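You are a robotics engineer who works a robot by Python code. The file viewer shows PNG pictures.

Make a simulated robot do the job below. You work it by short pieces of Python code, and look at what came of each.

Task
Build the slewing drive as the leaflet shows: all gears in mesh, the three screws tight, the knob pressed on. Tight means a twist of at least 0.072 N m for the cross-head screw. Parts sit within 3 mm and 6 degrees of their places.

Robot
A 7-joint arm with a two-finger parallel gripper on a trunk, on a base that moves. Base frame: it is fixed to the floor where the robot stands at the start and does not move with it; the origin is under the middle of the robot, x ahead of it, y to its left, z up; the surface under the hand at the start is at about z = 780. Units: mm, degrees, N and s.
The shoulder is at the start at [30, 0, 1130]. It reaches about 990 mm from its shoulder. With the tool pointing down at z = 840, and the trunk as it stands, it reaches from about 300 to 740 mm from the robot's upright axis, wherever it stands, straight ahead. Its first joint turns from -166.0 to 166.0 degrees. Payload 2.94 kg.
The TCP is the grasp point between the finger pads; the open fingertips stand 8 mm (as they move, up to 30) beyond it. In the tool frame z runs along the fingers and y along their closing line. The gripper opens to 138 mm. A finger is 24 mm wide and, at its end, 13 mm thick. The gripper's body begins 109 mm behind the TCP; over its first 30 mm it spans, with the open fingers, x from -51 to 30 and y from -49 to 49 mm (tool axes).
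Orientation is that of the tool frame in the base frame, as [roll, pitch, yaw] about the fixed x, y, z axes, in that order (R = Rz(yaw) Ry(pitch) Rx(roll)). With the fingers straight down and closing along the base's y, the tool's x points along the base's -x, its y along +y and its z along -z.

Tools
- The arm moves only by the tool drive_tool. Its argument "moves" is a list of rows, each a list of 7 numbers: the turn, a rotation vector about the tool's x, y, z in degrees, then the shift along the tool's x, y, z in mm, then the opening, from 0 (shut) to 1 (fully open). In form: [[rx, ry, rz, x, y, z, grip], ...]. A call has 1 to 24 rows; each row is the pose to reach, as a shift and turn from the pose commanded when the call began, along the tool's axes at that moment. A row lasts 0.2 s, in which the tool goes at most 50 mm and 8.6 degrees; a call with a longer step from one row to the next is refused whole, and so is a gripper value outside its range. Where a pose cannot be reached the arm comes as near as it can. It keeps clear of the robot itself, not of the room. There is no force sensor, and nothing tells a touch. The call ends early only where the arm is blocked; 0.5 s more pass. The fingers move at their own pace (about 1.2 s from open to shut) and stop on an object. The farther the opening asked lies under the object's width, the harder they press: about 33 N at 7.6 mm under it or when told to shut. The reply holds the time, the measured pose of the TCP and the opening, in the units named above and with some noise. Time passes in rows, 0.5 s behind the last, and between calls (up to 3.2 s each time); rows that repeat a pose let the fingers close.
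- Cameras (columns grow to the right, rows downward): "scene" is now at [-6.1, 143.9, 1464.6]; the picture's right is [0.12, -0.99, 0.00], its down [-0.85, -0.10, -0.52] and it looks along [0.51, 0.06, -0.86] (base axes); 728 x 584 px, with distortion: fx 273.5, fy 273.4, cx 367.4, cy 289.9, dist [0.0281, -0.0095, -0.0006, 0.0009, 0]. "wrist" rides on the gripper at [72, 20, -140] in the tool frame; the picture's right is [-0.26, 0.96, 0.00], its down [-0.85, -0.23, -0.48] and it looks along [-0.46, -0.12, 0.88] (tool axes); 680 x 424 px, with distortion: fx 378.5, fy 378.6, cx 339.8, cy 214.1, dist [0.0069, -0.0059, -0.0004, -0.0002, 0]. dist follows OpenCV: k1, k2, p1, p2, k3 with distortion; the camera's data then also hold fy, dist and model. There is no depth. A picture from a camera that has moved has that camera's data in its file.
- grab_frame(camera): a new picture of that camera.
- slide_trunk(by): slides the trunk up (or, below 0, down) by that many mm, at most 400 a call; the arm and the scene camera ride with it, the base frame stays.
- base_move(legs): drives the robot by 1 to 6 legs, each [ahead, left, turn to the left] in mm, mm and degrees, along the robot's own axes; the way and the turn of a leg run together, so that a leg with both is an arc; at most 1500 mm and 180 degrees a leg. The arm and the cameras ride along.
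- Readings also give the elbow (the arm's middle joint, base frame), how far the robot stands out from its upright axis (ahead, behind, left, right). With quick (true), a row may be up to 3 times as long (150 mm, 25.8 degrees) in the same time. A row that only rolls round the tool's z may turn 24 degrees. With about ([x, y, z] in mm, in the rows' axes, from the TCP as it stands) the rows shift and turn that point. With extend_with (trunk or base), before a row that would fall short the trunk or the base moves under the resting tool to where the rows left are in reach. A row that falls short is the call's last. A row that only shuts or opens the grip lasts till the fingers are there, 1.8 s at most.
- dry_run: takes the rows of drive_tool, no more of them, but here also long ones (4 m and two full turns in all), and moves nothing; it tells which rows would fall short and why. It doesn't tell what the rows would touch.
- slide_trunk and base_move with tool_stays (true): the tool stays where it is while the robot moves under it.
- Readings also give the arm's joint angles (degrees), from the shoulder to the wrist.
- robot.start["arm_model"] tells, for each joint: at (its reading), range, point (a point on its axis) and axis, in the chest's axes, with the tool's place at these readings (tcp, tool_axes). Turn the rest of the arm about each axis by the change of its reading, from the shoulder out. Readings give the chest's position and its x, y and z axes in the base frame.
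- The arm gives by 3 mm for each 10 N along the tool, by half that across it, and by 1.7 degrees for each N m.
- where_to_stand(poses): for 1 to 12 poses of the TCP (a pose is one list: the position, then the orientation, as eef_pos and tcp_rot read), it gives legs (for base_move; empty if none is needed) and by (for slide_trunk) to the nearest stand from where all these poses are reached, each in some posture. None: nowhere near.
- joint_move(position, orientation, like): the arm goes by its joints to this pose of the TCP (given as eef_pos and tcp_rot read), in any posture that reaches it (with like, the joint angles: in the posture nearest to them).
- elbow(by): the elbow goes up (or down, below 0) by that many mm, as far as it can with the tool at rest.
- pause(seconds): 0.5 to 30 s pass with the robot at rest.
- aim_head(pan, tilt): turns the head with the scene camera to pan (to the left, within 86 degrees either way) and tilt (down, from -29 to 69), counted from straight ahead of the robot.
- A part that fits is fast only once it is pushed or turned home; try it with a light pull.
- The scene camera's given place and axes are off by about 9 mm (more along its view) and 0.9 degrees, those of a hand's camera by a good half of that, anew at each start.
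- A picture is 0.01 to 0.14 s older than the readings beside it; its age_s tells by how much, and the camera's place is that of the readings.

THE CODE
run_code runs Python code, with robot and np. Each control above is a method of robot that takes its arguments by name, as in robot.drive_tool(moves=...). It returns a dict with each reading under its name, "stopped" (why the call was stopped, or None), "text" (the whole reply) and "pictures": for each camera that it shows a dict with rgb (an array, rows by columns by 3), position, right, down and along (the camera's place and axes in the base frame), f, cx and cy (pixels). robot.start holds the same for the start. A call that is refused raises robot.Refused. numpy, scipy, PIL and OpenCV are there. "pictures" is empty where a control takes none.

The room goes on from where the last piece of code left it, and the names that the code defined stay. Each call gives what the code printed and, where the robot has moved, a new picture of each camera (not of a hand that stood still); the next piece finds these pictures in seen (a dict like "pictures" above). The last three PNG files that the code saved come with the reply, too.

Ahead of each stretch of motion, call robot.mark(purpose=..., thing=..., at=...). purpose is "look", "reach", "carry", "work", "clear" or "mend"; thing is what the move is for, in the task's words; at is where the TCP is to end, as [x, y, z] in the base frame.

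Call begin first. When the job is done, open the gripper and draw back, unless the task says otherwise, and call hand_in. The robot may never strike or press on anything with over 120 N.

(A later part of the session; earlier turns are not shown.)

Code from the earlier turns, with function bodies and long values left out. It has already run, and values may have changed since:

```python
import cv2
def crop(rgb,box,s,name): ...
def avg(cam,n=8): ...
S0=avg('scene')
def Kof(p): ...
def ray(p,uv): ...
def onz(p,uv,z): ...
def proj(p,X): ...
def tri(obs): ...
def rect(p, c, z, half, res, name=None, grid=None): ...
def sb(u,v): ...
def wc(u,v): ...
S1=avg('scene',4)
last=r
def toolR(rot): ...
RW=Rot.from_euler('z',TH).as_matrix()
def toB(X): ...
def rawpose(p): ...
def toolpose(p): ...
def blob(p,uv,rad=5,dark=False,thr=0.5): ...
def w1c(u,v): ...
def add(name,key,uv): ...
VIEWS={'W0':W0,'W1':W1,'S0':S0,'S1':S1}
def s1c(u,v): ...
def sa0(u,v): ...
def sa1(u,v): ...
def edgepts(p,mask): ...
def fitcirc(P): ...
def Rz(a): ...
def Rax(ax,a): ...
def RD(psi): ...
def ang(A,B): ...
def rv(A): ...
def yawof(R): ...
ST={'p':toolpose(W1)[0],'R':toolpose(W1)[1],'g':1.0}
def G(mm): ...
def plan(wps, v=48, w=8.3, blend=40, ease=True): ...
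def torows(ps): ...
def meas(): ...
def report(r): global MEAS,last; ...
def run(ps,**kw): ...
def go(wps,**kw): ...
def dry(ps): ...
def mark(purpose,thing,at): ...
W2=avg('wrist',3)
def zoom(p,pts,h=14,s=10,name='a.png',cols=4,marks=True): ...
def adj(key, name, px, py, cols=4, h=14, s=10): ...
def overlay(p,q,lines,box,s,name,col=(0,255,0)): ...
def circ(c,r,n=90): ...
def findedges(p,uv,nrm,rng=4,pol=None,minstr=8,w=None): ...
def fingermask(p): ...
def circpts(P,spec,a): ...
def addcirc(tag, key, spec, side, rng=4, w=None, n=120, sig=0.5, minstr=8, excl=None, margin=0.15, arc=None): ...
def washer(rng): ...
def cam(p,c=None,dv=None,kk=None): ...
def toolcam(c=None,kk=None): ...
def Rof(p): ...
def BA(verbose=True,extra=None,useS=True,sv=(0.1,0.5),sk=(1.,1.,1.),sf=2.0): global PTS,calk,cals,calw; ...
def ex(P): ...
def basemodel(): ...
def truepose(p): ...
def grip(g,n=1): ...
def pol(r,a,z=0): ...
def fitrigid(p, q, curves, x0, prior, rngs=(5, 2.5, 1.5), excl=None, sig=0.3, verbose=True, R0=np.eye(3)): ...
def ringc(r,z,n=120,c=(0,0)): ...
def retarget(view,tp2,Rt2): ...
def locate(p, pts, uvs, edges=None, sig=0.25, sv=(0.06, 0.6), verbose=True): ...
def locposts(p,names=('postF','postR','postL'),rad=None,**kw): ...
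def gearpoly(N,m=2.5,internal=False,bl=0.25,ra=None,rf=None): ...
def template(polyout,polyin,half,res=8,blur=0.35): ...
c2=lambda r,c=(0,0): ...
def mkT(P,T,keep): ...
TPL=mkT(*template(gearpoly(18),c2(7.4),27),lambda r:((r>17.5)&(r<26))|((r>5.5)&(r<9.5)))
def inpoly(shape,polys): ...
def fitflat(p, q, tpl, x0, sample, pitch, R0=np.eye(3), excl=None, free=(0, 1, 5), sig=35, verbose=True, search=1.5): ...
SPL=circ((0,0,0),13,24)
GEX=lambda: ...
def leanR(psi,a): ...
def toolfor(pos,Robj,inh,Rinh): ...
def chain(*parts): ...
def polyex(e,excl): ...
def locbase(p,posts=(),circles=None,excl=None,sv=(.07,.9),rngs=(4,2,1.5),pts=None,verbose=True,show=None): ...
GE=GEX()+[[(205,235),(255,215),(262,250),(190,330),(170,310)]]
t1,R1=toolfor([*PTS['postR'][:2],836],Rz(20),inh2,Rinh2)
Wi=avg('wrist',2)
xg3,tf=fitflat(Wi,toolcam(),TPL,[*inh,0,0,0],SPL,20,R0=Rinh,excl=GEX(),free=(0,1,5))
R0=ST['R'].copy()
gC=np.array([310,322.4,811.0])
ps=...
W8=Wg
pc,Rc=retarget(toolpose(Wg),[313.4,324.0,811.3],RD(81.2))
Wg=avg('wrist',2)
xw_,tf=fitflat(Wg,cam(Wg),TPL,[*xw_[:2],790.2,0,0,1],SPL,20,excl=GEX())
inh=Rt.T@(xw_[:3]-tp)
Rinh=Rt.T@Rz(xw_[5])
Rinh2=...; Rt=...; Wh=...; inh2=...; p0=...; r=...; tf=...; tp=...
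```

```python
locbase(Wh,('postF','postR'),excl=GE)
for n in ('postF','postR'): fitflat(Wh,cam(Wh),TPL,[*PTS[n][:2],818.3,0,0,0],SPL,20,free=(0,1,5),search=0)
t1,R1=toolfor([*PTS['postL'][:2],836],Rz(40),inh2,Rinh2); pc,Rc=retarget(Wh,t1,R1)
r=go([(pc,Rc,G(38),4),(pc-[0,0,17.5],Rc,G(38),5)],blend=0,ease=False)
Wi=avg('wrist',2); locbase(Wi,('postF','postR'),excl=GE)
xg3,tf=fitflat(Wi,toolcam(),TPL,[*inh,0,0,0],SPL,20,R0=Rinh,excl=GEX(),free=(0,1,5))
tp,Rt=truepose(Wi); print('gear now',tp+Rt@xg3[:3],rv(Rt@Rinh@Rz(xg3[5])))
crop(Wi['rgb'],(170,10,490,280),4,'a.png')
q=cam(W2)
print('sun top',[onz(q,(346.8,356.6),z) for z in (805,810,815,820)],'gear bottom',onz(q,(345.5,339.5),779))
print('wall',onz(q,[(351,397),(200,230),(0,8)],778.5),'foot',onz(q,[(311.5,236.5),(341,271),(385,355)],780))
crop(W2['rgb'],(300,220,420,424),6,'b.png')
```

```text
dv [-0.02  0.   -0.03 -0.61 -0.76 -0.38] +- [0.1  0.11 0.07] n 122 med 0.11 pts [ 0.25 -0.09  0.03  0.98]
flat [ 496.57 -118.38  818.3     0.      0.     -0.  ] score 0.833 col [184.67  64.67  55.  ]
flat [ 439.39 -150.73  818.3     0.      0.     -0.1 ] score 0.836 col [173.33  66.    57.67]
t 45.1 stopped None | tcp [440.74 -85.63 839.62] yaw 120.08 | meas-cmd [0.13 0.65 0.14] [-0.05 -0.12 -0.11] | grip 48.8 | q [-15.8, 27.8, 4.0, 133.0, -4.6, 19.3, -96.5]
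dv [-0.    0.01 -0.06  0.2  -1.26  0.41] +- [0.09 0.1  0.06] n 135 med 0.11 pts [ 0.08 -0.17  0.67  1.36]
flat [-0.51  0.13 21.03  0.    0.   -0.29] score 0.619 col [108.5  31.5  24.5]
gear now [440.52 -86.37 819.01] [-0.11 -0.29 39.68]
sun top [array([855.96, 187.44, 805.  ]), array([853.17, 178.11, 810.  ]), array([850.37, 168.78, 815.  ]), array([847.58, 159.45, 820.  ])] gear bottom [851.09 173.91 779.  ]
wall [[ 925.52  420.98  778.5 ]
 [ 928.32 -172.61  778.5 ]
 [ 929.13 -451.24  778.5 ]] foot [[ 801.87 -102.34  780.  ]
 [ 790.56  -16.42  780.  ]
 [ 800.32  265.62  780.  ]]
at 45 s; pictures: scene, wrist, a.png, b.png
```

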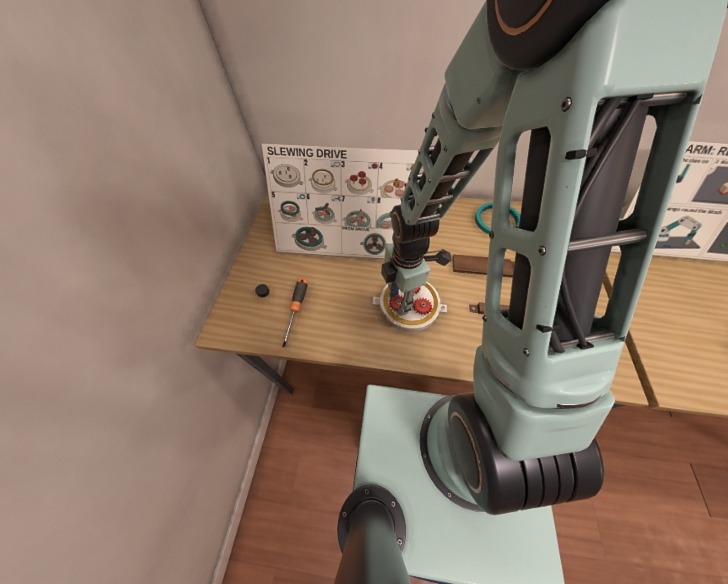

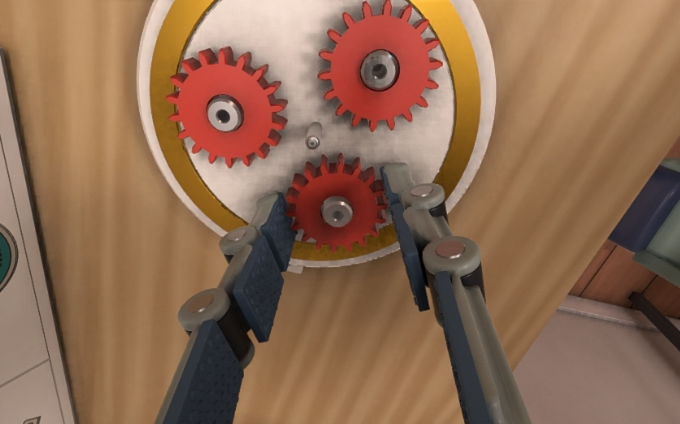

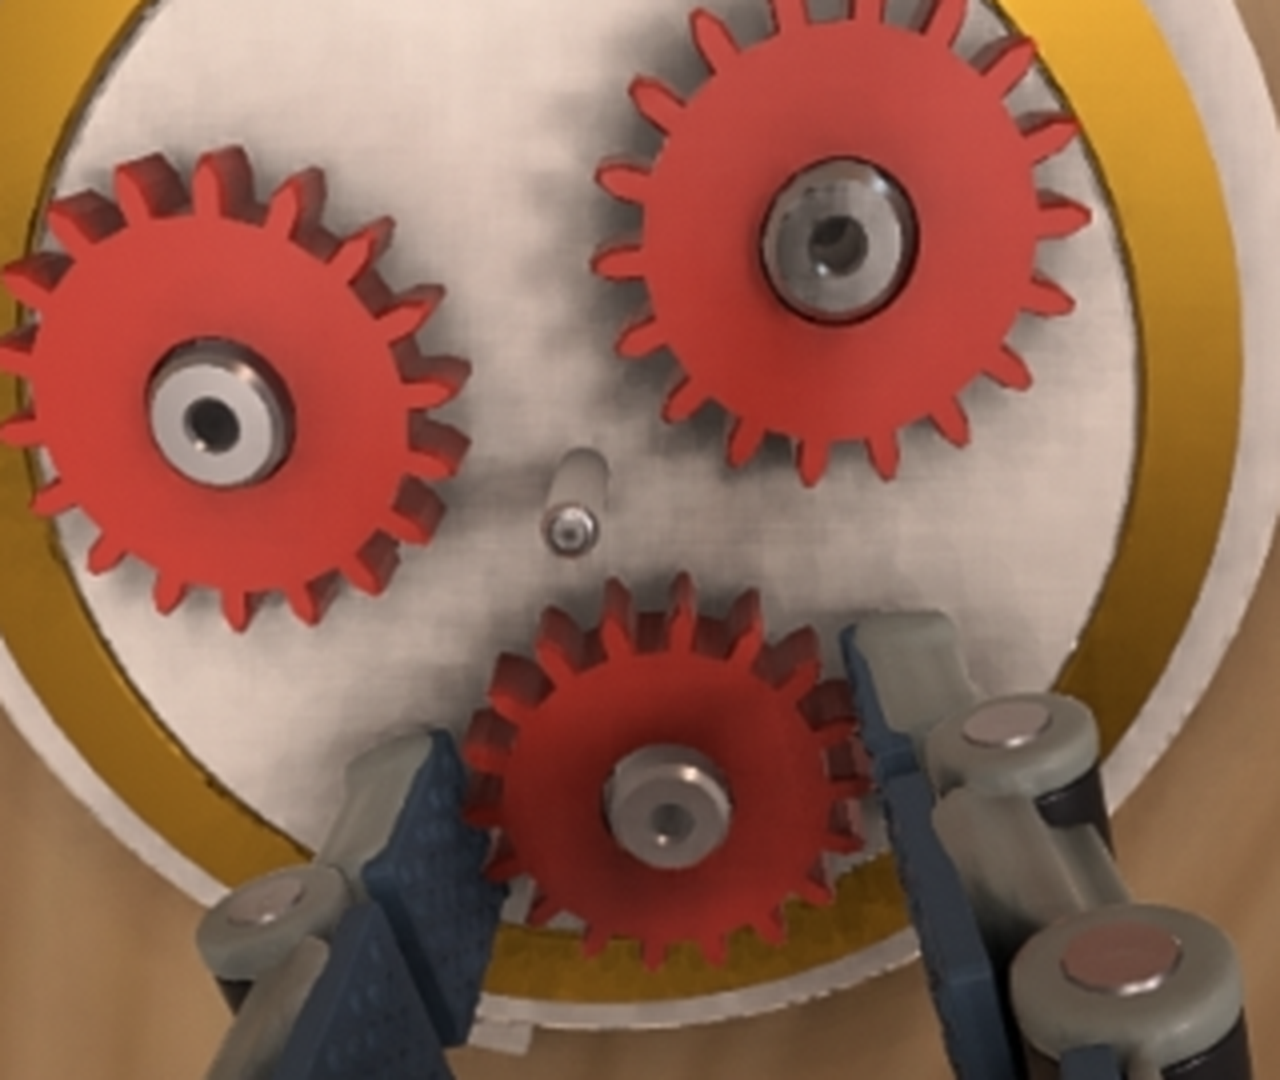

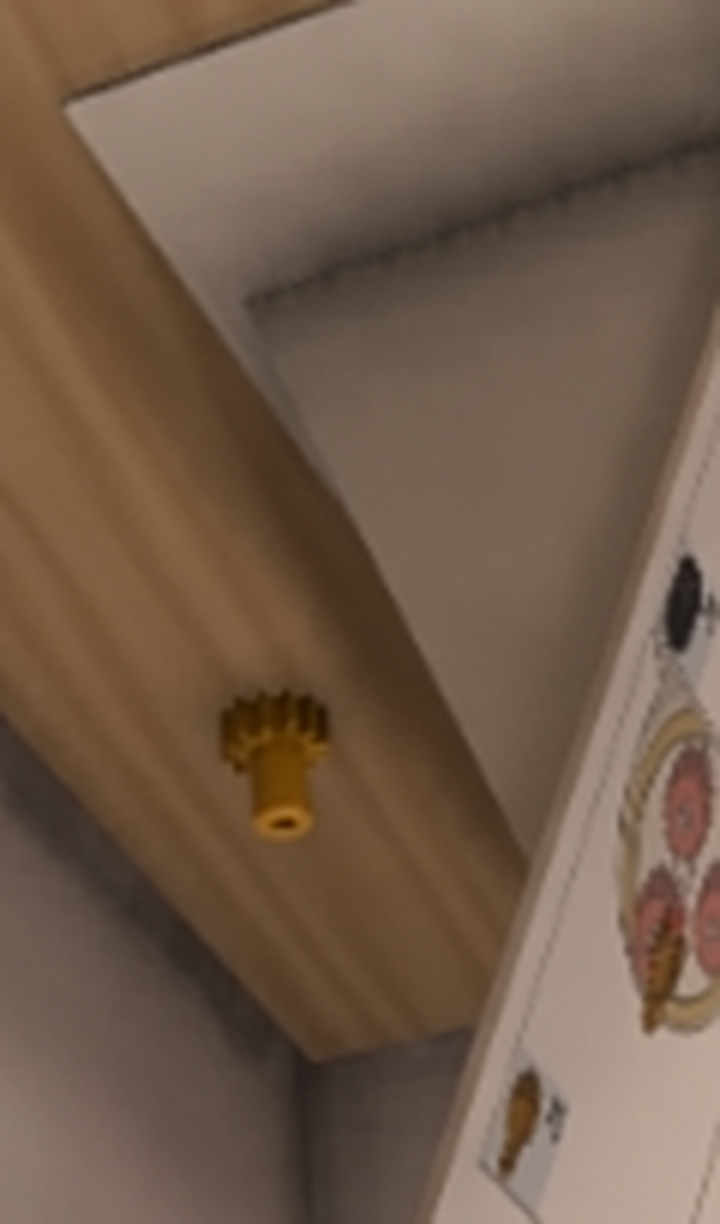

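```python
print('front edge',onz(cam(W8),[(333,0),(380,92),(436,268)],778.5),onz(cam(Wi),[(680,88),(505,345)],778.5))
print('left edge',onz(cam(W8),[(436,268),(250,348),(100,415)],778.5))
q=cam(S1); print('leg foot',onz(q,(291,391),0),'skirting',onz(q,[(285,362),(222,584)],0), 'floor seen',onz(q,[(230,583),(340,583),(356,440)],0))
print('thing',onz(cam(Wi),(630,200),0),onz(cam(Wi),(630,200),300),onz(cam(Wi),(545,290),0),onz(cam(Wi),(670,330),0))
def onplane(q,uv,ax,val): d=ray(q,uv); o=q['position']; return (o+d*((val-o[ax])/d[:,ax])[:,None]).squeeze()
print('prop edge',onplane(cam(W2),[(341,270),(356.5,303),(388,365)],1,-16))
print('wall corner',onplane(cam(W2),[(350.3,400),(351,423)],1,440),onplane(cam(W2),[(350.3,400),(351,423)],1,450))
crop(S1['rgb'],(170,300,450,584),4,'a.png')
rect(cam(S1),(200,150),0,(600,500),1,'b.png',100)
crop(VIEWS['W0']['rgb'],(0,0,340,212),3,'c.png')
print(last['text'])
```

```text
front edge [[268.36 245.65 778.5 ]
 [268.8  298.81 778.5 ]
 [291.28 428.67 778.5 ]] [[ 287.19 -175.98  778.5 ]
 [ 290.05   10.83  778.5 ]]
left edge [[291.28 428.67 778.5 ]
 [457.47 426.07 778.5 ]
 [633.61 426.   778.5 ]]
leg foot [311.65 381.77   0.  ] skirting [[ 452.18  455.35    0.  ]
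 [-390.48  446.66    0.  ]] floor seen [[-383.88  417.85    0.  ]
 [-328.57    8.26    0.  ]
 [ 139.43   19.8     0.  ]]
thing [-450.37   92.26    0.  ] [-171.33   12.35  300.  ] [-381.81  449.19    0.  ] [-885.94  497.16    0.  ]
prop edge [[790.51 -16.   777.78]
 [773.63 -16.   842.06]
 [746.09 -16.   936.97]]
wall corner [[933.65 440.   776.81]
 [937.35 440.   826.27]] [[936.67 450.   772.67]
 [940.41 450.   822.68]]
t: 45.1
eef_pos: [428.0, 128.8, 842.3]
tcp_rot: [-179.9, 0.4, -32.0]
grip_width: 48.8
joint angles: [-15.8, 27.8, 4.0, 133.0, -4.6, 19.3, -96.5]
elbow: [339.0, 14.9, 1433.0]
joints allow a turn about the tool's z of: [340.0, -130.0]
trunk travel left (down, up): [-350.0, 104.0]
robot x, y, heading: [169.3, -141.9, 27.5]
stands out: [412.0, 283.0, 283.0, 283.0]
chest position: [169.5, -138.9, 1129.8]
chest axes: [[0.8843, 0.467, 0.0002], [-0.467, 0.8843, 0.0001], [-0.0001, -0.0002, 1.0]]
head pan, tilt: [6.9, 58.9]
at 45 s; pictures: a.png, b.png, c.png
```

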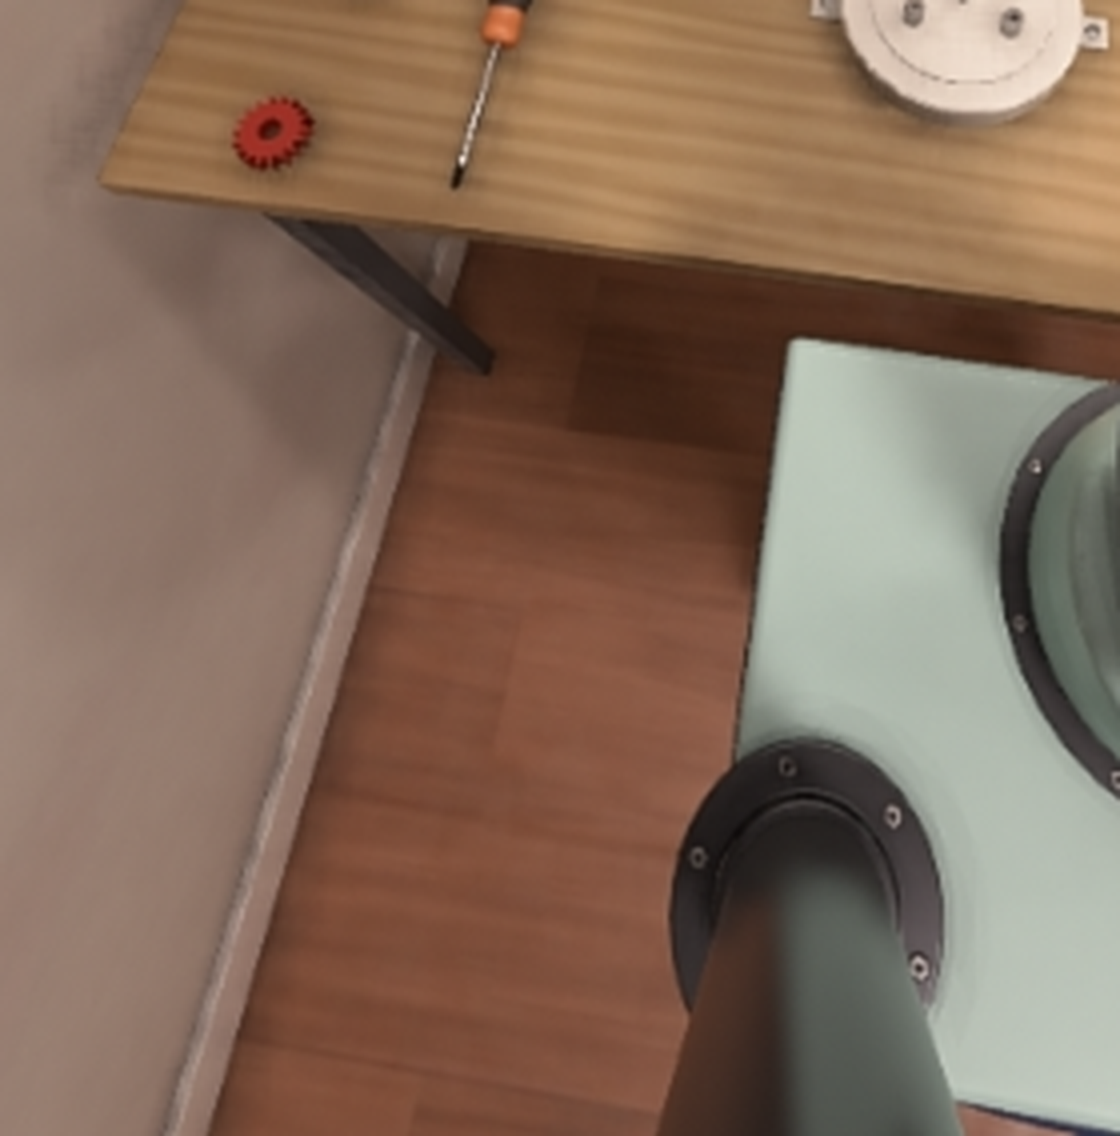

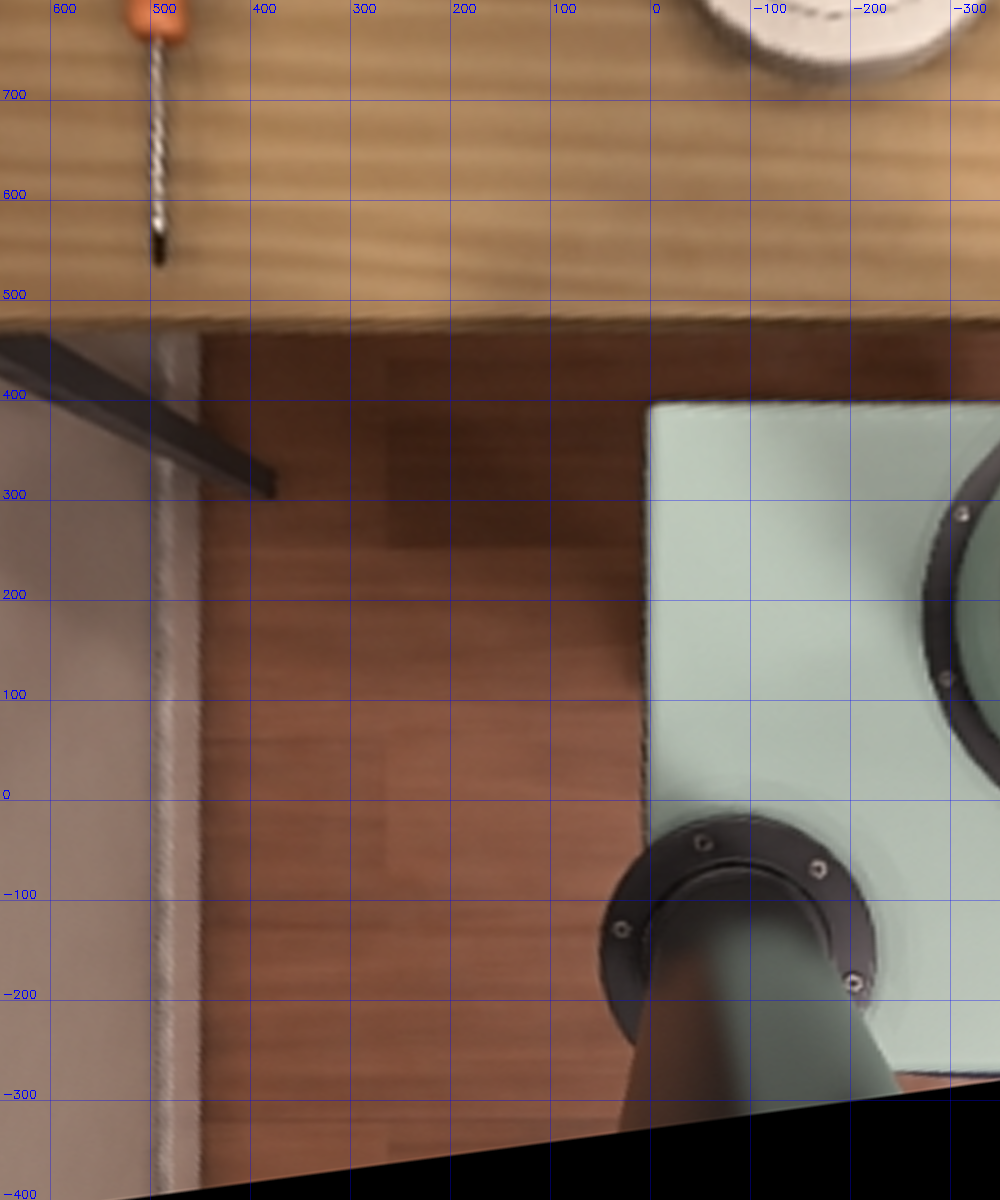

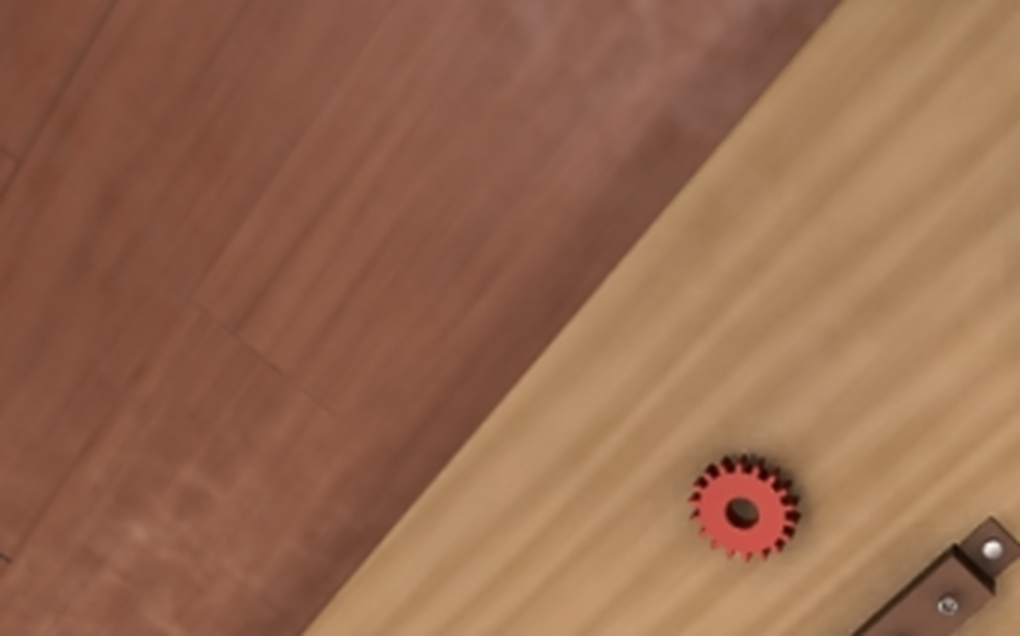

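```python
AM=robot.start['arm_model']
def fk(qs,base=None):
    # returns joint points (7), tcp, tool axes in the work frame; base=(chest pos, heading) in work frame
    if base is None: base=(RW.T@np.array(last['chest position']),RW.T@np.array(last['chest axes']).T)
    R=np.eye(3); t=np.zeros(3); pts=[]; axs=[]
    for i in range(7):
        p=np.array(AM['point'][i]); a=np.array(AM['axis'][i]); pts.append(R@p+t); axs.append(R@a)
        Ri=Rax(a,qs[i]-AM['at'][i]); t=R@(p-Ri@p)+t; R=R@Ri
    o,B=base
    return np.array(pts)@B.T+o, B@(R@np.array(AM['tcp'])+t)+o, B@R@np.array(AM['tool_axes']).T, np.array(axs)@B.T
J,tcp,Rt,AX=fk(last['joint angles']); print(J,tcp,MEAS[0])
Sx=avg('scene',3); q=cam(Sx)
def sphere(c,r,q):
    d=c-q['position']; d/=np.linalg.norm(d); a=np.cross(d,[0,0,1.]); a/=np.linalg.norm(a); b=np.cross(d,a); t=np.linspace(0,2*np.pi,50)
    return c+r*(np.outer(np.cos(t),a)+np.outer(np.sin(t),b))
L=[np.vstack([J[3:],tcp])]+[sphere(J[5],40,q),sphere(J[6],40,q),sphere(J[5]+(J[3]-J[5])*.3,40,q),sphere(J[4],40,q)]
overlay(Sx,q,L,(340,40,560,340),4,'a.png')
crop(Wi['rgb'],(480,60,680,424),3,'b.png')
print(onplane(cam(Wi),[(585,232),(642,152),(618,262),(680,300)],0,180))
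```

```text
[[ 114.48 -202.28  989.81]
 [ 114.45 -202.3  1129.81]
 [ 162.91 -188.73 1225.31]
 [ 304.53 -146.68 1432.35]
 [ 368.9  -120.98 1338.  ]
 [ 440.7   -88.2  1113.39]
 [ 440.59  -87.79 1043.4 ]] [440.28 -86.58 841.4 ] [440.74 -85.63 839.62]
[[ 180.    -40.29  654.88]
 [ 180.   -126.45  658.43]
 [ 180.    -40.77  705.64]
 [ 180.    -51.25  765.81]]
at 45 s; pictures: a.png, b.png
```

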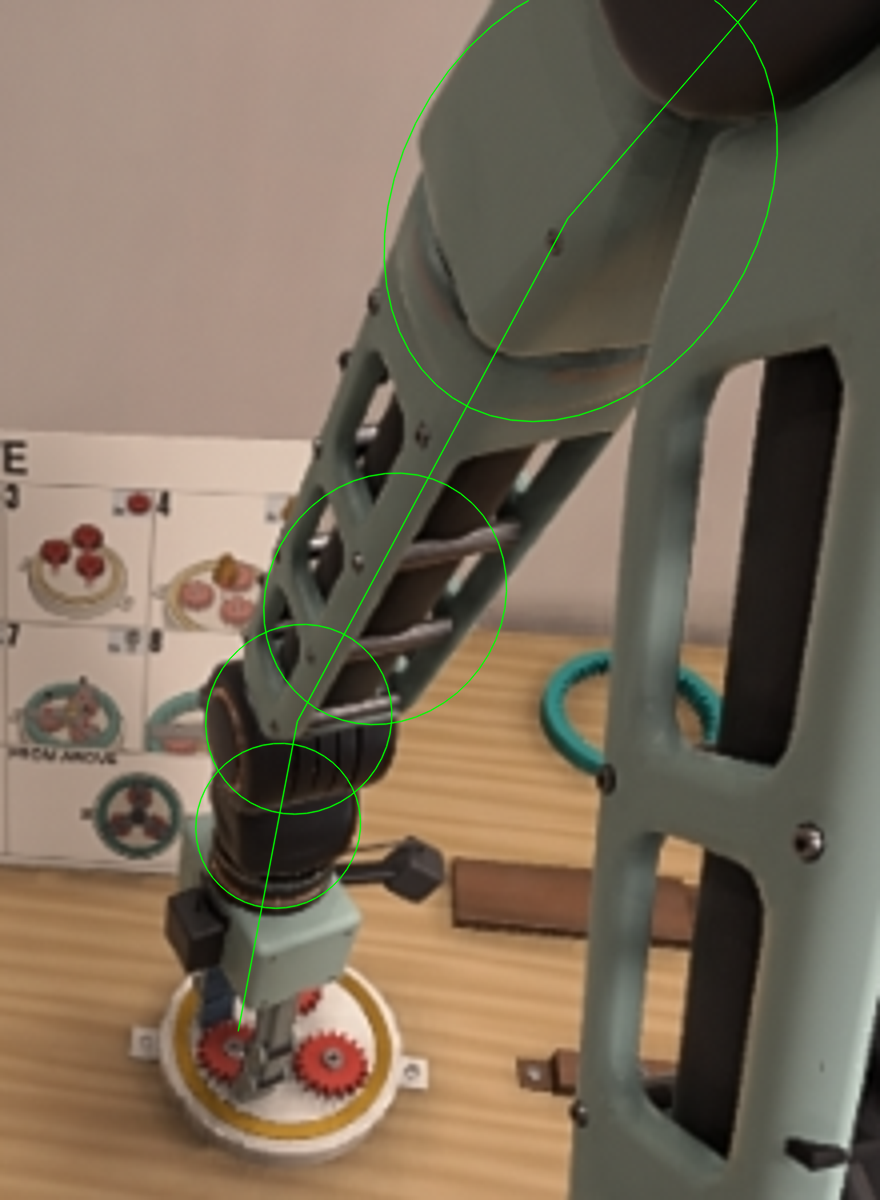

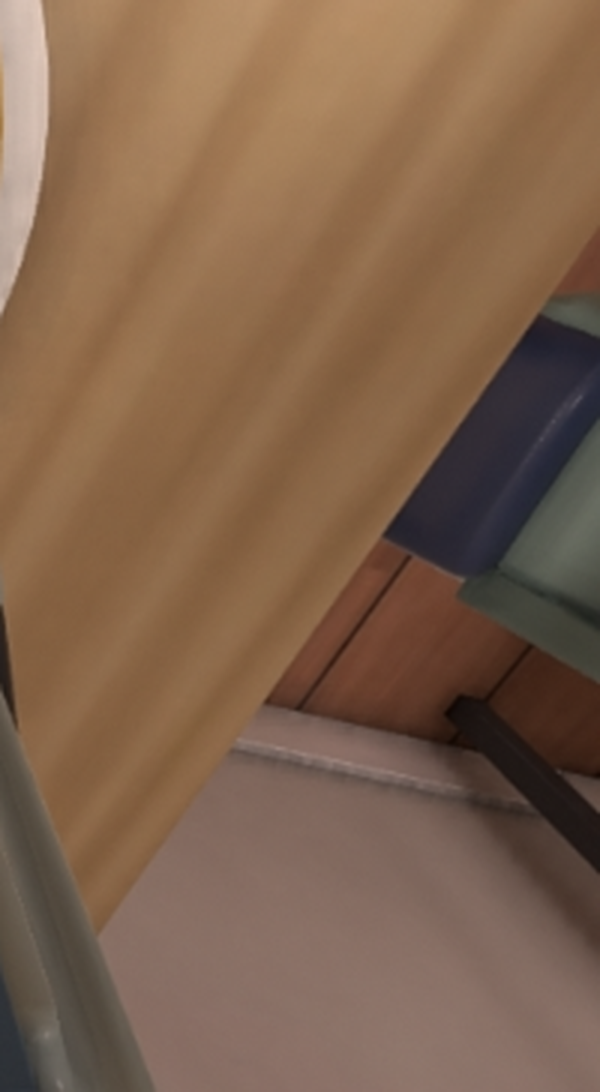

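```python
p0=ST['p'].copy();R0=ST['R'].copy()
mark('clear','planet gear 3',(450,-90,940))
r=run(chain(('hold',1,G(60)),('hold',1,None),([(p0+[0,0,50],R0,G(60),22),((450,-90,940),RD(108),G(60))],dict(blend=15))))
Wq=avg('wrist',2); locbase(Wq,('postF','postR','postL'),excl=GE)
for n in ('postF','postR','postL'): fitflat(Wq,cam(Wq),TPL,[*PTS[n][:2],818.3,0,0,0],SPL,20,free=(0,1,5),search=0)
def basego(du,dv,dth=0):
    # shift in the work frame; keeps my commanded pose in step with the base
    o0,B0=RW.T@np.array(last['chest position']),RW.T@np.array(last['chest axes']).T
    m0=MEAS
    d=B0.T@np.array([du,dv,0.])
    r=robot.base_move(legs=[[float(d[0]),float(d[1]),dth]])
    m1=toolpose(r['pictures']['wrist']) if r['pictures'].get('wrist') else meas()
    D=m1[1]@m0[1].T; ST['p']=m1[0]+D@(ST['p']-m0[0]); ST['R']=D@ST['R']
    report(r); print('chest',RW.T@np.array(r['chest position']),r['robot x, y, heading']); return r
mark('reach','sun gear',(511,203,940))
r=basego(61,293)
```

```text
t 47.2 stopped None | tcp [449.53 -89.98 939.56] yaw 108.08 | meas-cmd [-0.47  0.02 -0.44] [0.19 0.15 0.08] | grip 59.6 | q [-14.8, 13.1, 4.2, 129.9, -1.3, 36.9, -88.4]
dv [ 0.03 -0.01 -0.04  0.69 -0.02  0.95] +- [0.18 0.21 0.11] n 170 med 0.08 pts [ 0.08 -0.5   0.3   0.26 -0.1  -0.36]
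flat [ 496.66 -118.34  818.3     0.      0.      0.16] score 0.848 col [185.5  69.5  59.5]
flat [ 439.53 -150.64  818.3     0.      0.      0.08] score 0.874 col [174.5  66.5  58. ]
flat [440.47 -85.88 818.3    0.     0.    -0.14] score 0.873 col [156.  51.  43.]
t 50.4 stopped None | tcp [510.33 203.69 939.26] yaw 108.25 | meas-cmd [-0.47  0.02 -0.44] [0.19 0.15 0.08] | grip 59.6 | q [-14.8, 13.2, 4.2, 129.9, -1.3, 37.0, -88.4]
chest [ 143.7    91.33 1129.7 ] [89.7, 148.3, 27.9]
at 50 s; pictures: scene, wrist
```

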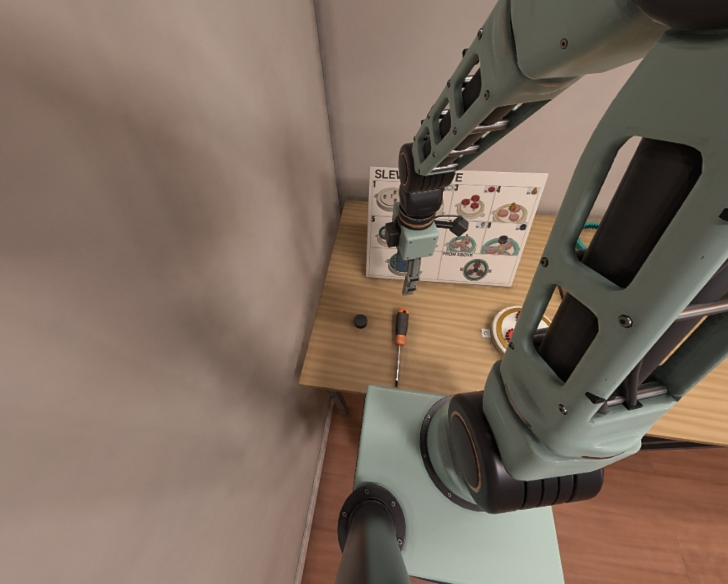

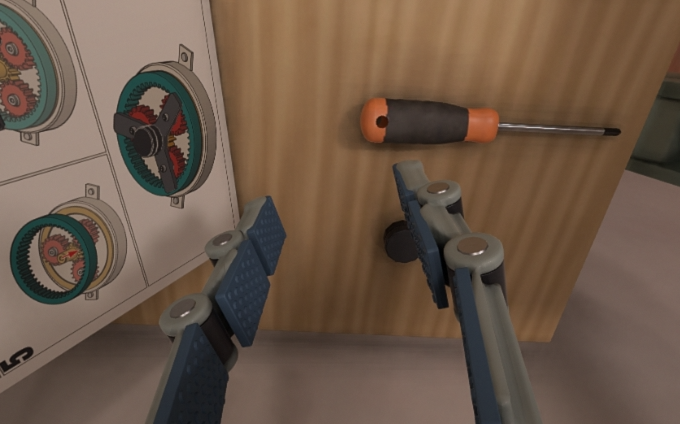

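```python
W10=avg('wrist',4); S2=avg('scene',3)
crop(W10['rgb'],(0,0,260,330),4,'a.png'); crop(W10['rgb'],(345,70,645,190),4.5,'b.png')
def leanU(psi,a): return Rax([0,1,0],-a)@RD(psi)
sun=np.array([850.4,168.5,815.])
ps=plan([((650,185,1110),leanU(98,10),G(50)),((825,170,1112),leanU(90,11),G(45)),((845,168,1000),leanU(90,4),G(45))],blend=40); dry(ps)
ps2=ps+[(np.array([850,168,z]),RD(90),G(45)) for z in (950,900,860,826)]; dry(ps2)
for p_,R_,g_ in ps: print(p_,p_+R_[:,2]*30,p_-R_[:,2]*272)
```

```text
every row is in reach
every row is in reach
[527.76 201.4  960.44] [528.44 201.42 930.45] [ 521.58  201.26 1232.37]
[556.02 197.61 995.02] [557.75 197.68 965.07] [ 540.31  196.93 1266.56]
[ 584.28  193.82 1029.59] [587.06 193.91 999.72] [ 559.04  192.94 1300.42]
[ 612.54  190.03 1064.17] [ 616.37  190.11 1034.42] [ 577.81  189.3  1333.94]
[ 643.23  186.12 1096.34] [ 648.13  186.15 1066.75] [ 598.79  185.91 1364.69]
[ 685.03  182.   1110.29] [ 690.34  182.01 1080.76] [ 636.86  181.95 1377.99]
[ 729.68  178.17 1110.91] [ 735.12  178.18 1081.41] [ 680.32  178.09 1378.39]
[ 774.33  174.34 1111.42] [ 779.9   174.35 1081.94] [ 723.77  174.28 1378.68]
[ 816.86  170.67 1101.98] [ 822.58  170.67 1072.54] [ 765.    170.67 1368.99]
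[ 833.97  169.1  1061.76] [ 838.07  169.1  1032.04] [ 796.78  169.1  1331.2 ]
[ 841.85  168.32 1017.64] [844.52 168.32 987.76] [ 817.66  168.32 1288.57]
[ 845.  168. 1000.] [847.09 168.   970.07] [ 826.03  168.   1271.34]
at 50 s; pictures: scene, wrist, a.png, b.png
```

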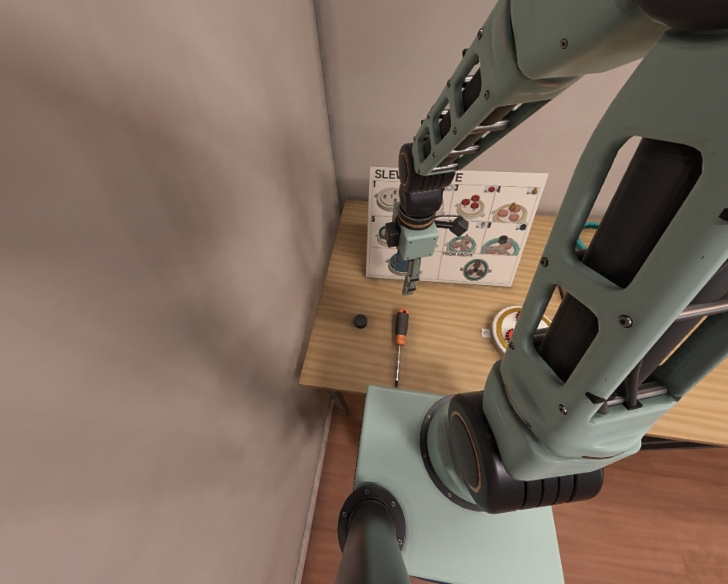

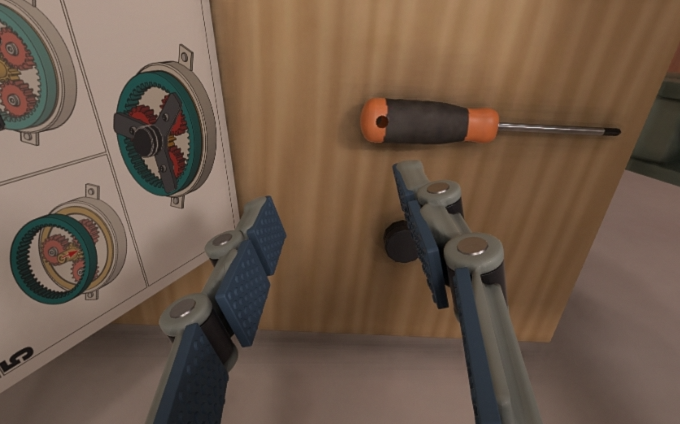

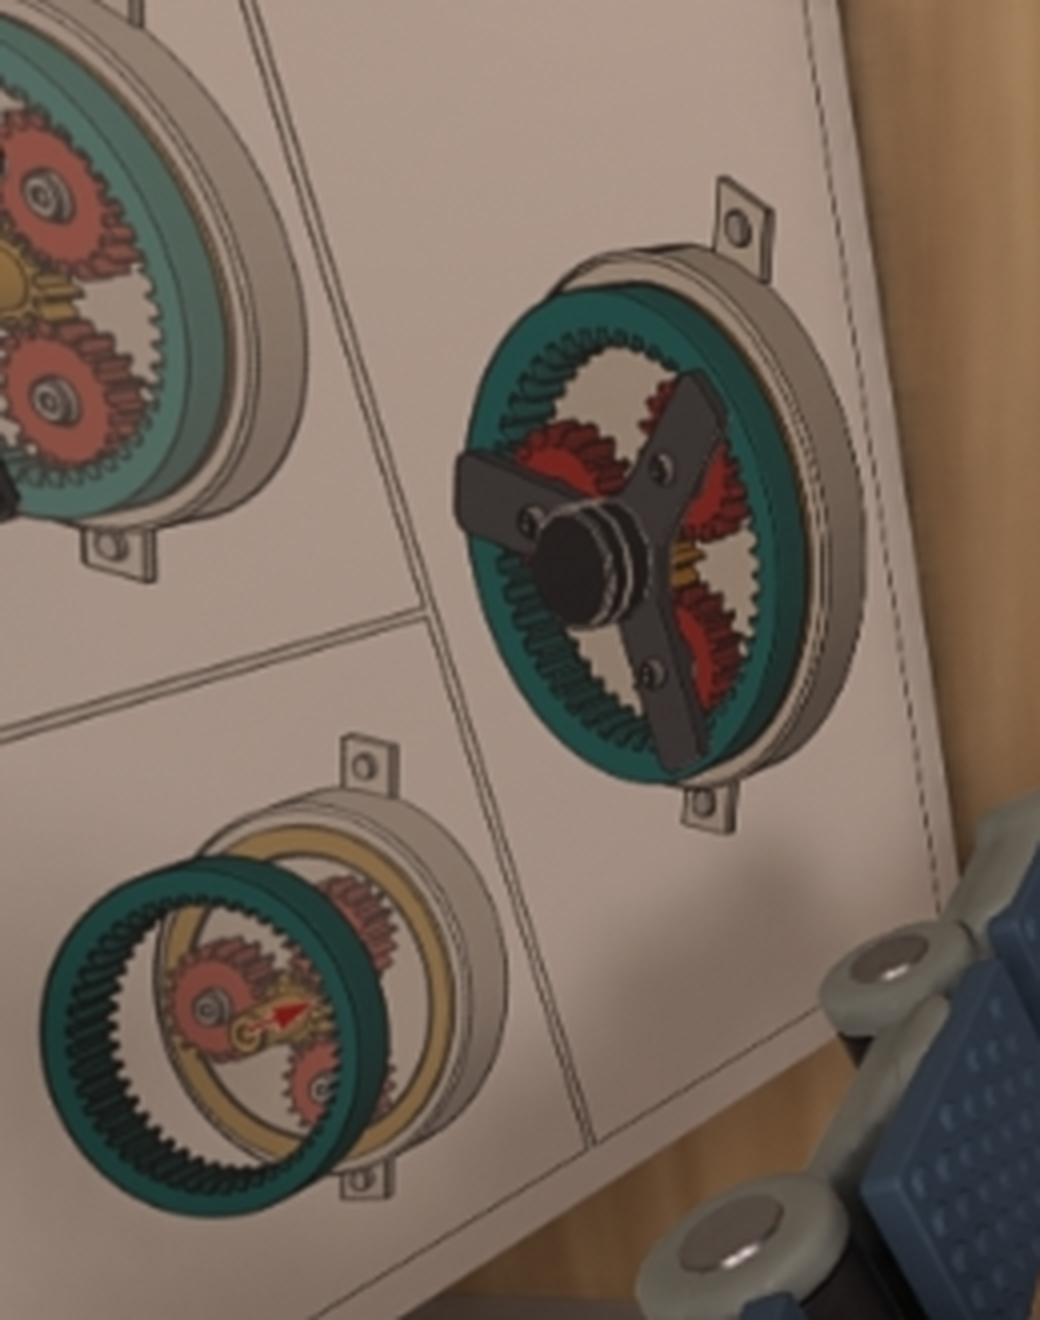

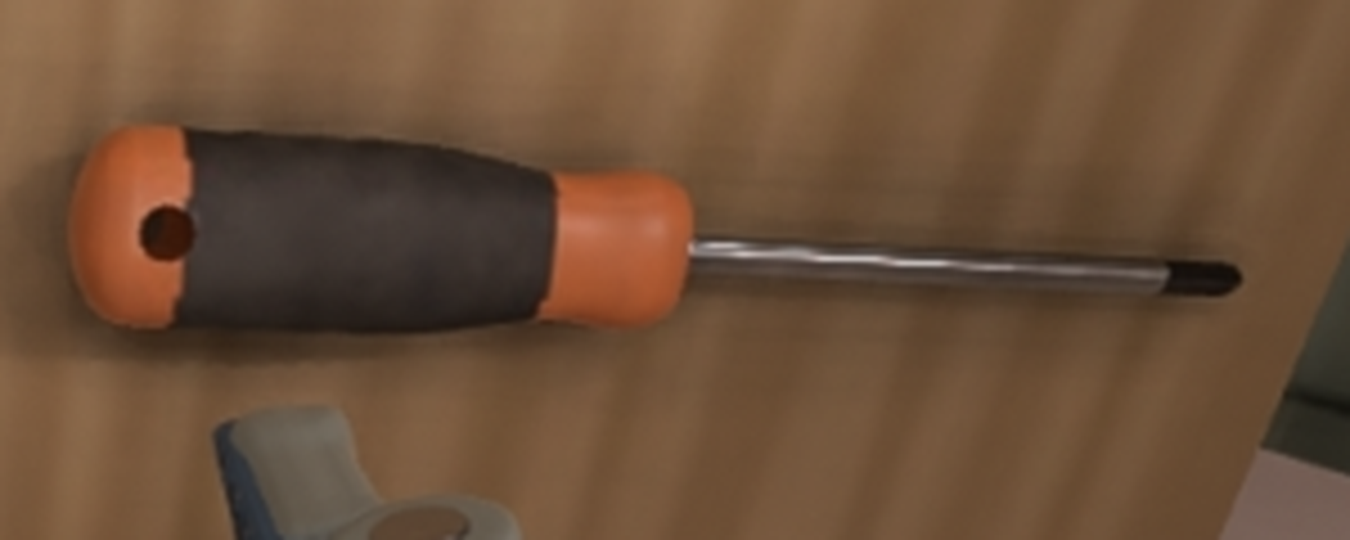

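```python
mark('reach','sun gear',(850,168,828))
ps=plan([((650,185,1115),leanU(98,10),G(50)),((830,170,1117),leanU(90,11),G(45)),((846,168,1000),leanU(90,4),G(45),35),((849,168,940),leanU(90,1),G(45),30)],blend=35)
r=run(ps)
W11=avg('wrist',3); q=cam(W11)
print(proj(q,sun))
overlay(W11,q,[circ(sun,8.5),circ((*sun[:2],790.3),17.5)],(240,60,440,220),6,'a.png');
J,tcp,Rt,AX=fk(last['joint angles']); print(J[3:])
```

```text
t 54.0 stopped None | tcp [847.26 170.7  939.07] yaw 90.05 | meas-cmd [-1.74  2.7  -0.93] [0.42 0.1  0.06] | grip 45.1 | q [-6.1, 59.5, 1.1, 47.8, -0.8, 71.7, -83.2]
[336.18 138.63]
[[ 499.38  126.86 1282.95]
 [ 615.67  140.35 1282.34]
 [ 841.35  167.63 1211.6 ]
 [ 842.55  168.   1141.62]]
at 54 s; pictures: scene, wrist, a.png
```

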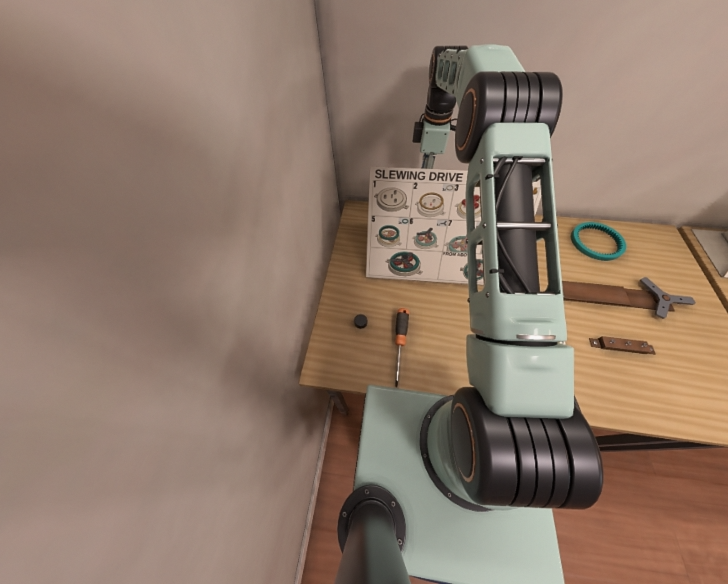

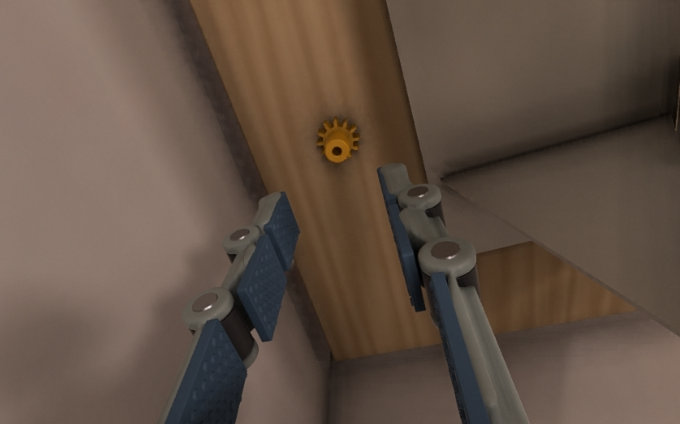

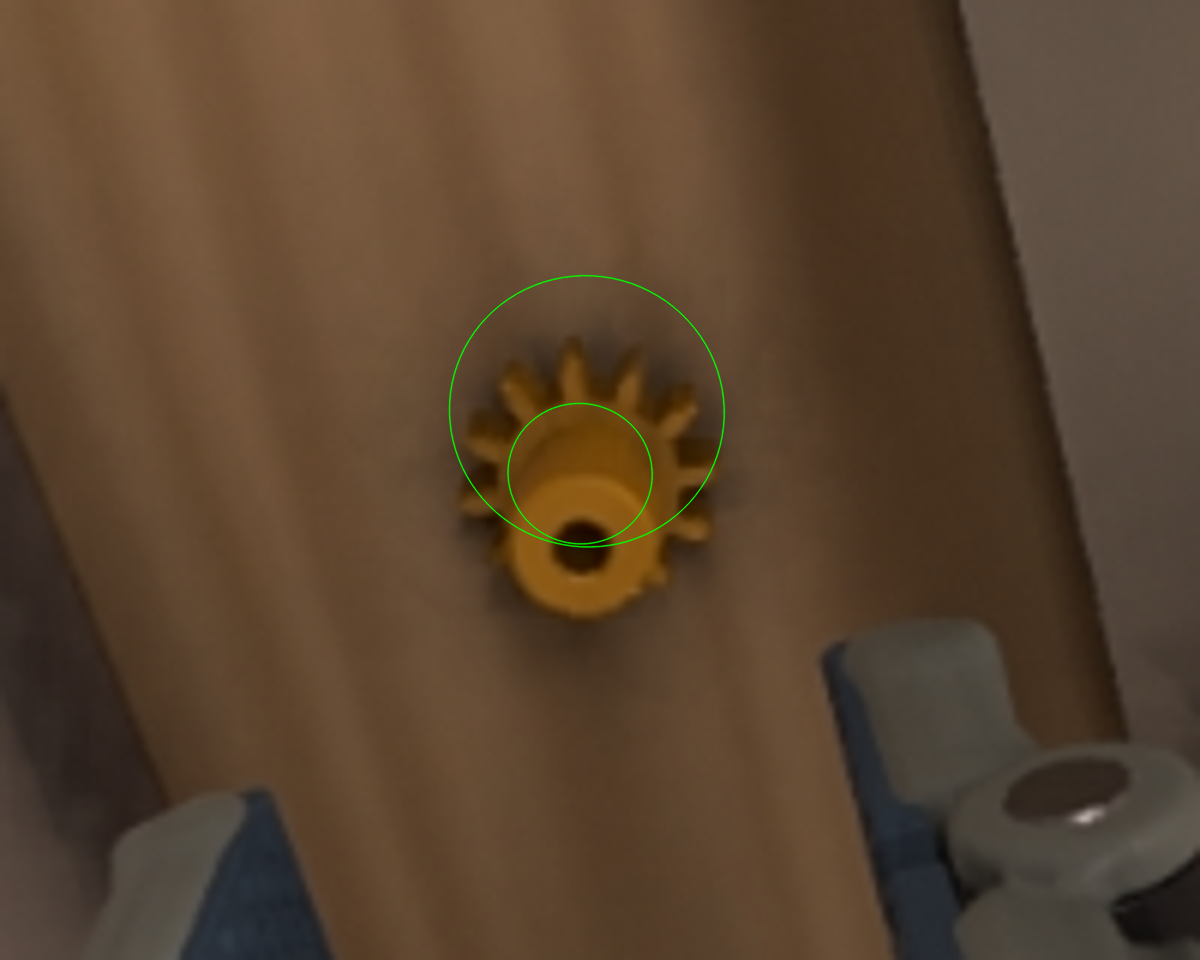

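```python
top,e=tri([(cam(W2),(346.9,356.8)),(q,(240+582/6-.5,60+546/6-.5))]); print(top,e)
TSUN=mkT(*template(gearpoly(12,bl=1.0,ra=17),None,19),lambda r:(r>11.5)&(r<17.5))
SSUN=circ((0,0,0),10.3,24)
hubex=lambda q,c,z0,z1,r=9:cv2.convexHull(np.round(proj(q,np.vstack([circ((c[0],c[1],z0),r),circ((c[0],c[1],z1),r)]))).astype(np.int32))[:,0].tolist()
xs,tf=fitflat(W11,q,TSUN,[*top[:2],790.3,0,0,0],SSUN,30,excl=[hubex(q,top,790.3,top[2])],sig=20)
overlay(W11,q,[circ(top,8.4),tf(gearpoly(12,bl=1.0,ra=17))],(300,110,375,175),12,'a.png');
pc,Rc=retarget(toolpose(W11),[*top[:2],828],RD(90))
r=run(chain(([(pc,Rc,G(38))],dict(v=28))))
W12=avg('wrist',3); q=cam(W12)
overlay(W12,q,[circ(top,8.4),tf(gearpoly(12,bl=1.0,ra=17))],(270,150,410,270),8,'b.png');
J,tcp,Rt,AX=fk(last['joint angles']); print(J[3:])
```

```text
[853.16 178.57 810.17] [0.0, 0.01]
flat [852.56 177.92 790.3    0.     0.    -7.21] score 0.817 col [104.33  65.83  15.33]
t 55.4 stopped None | tcp [853.25 179.2  828.56] yaw 90.03 | meas-cmd [-1.65  3.33 -0.37] [0.25 0.18 0.08] | grip 38.4 | q [-7.0, 70.8, 1.3, 43.8, -1.6, 65.5, -82.0]
[[ 522.39  134.91 1215.77]
 [ 637.42  150.14 1200.28]
 [ 851.83  180.01 1101.22]
 [ 851.76  179.71 1031.22]]
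at 55 s; pictures: scene, wrist, a.png, b.png
```

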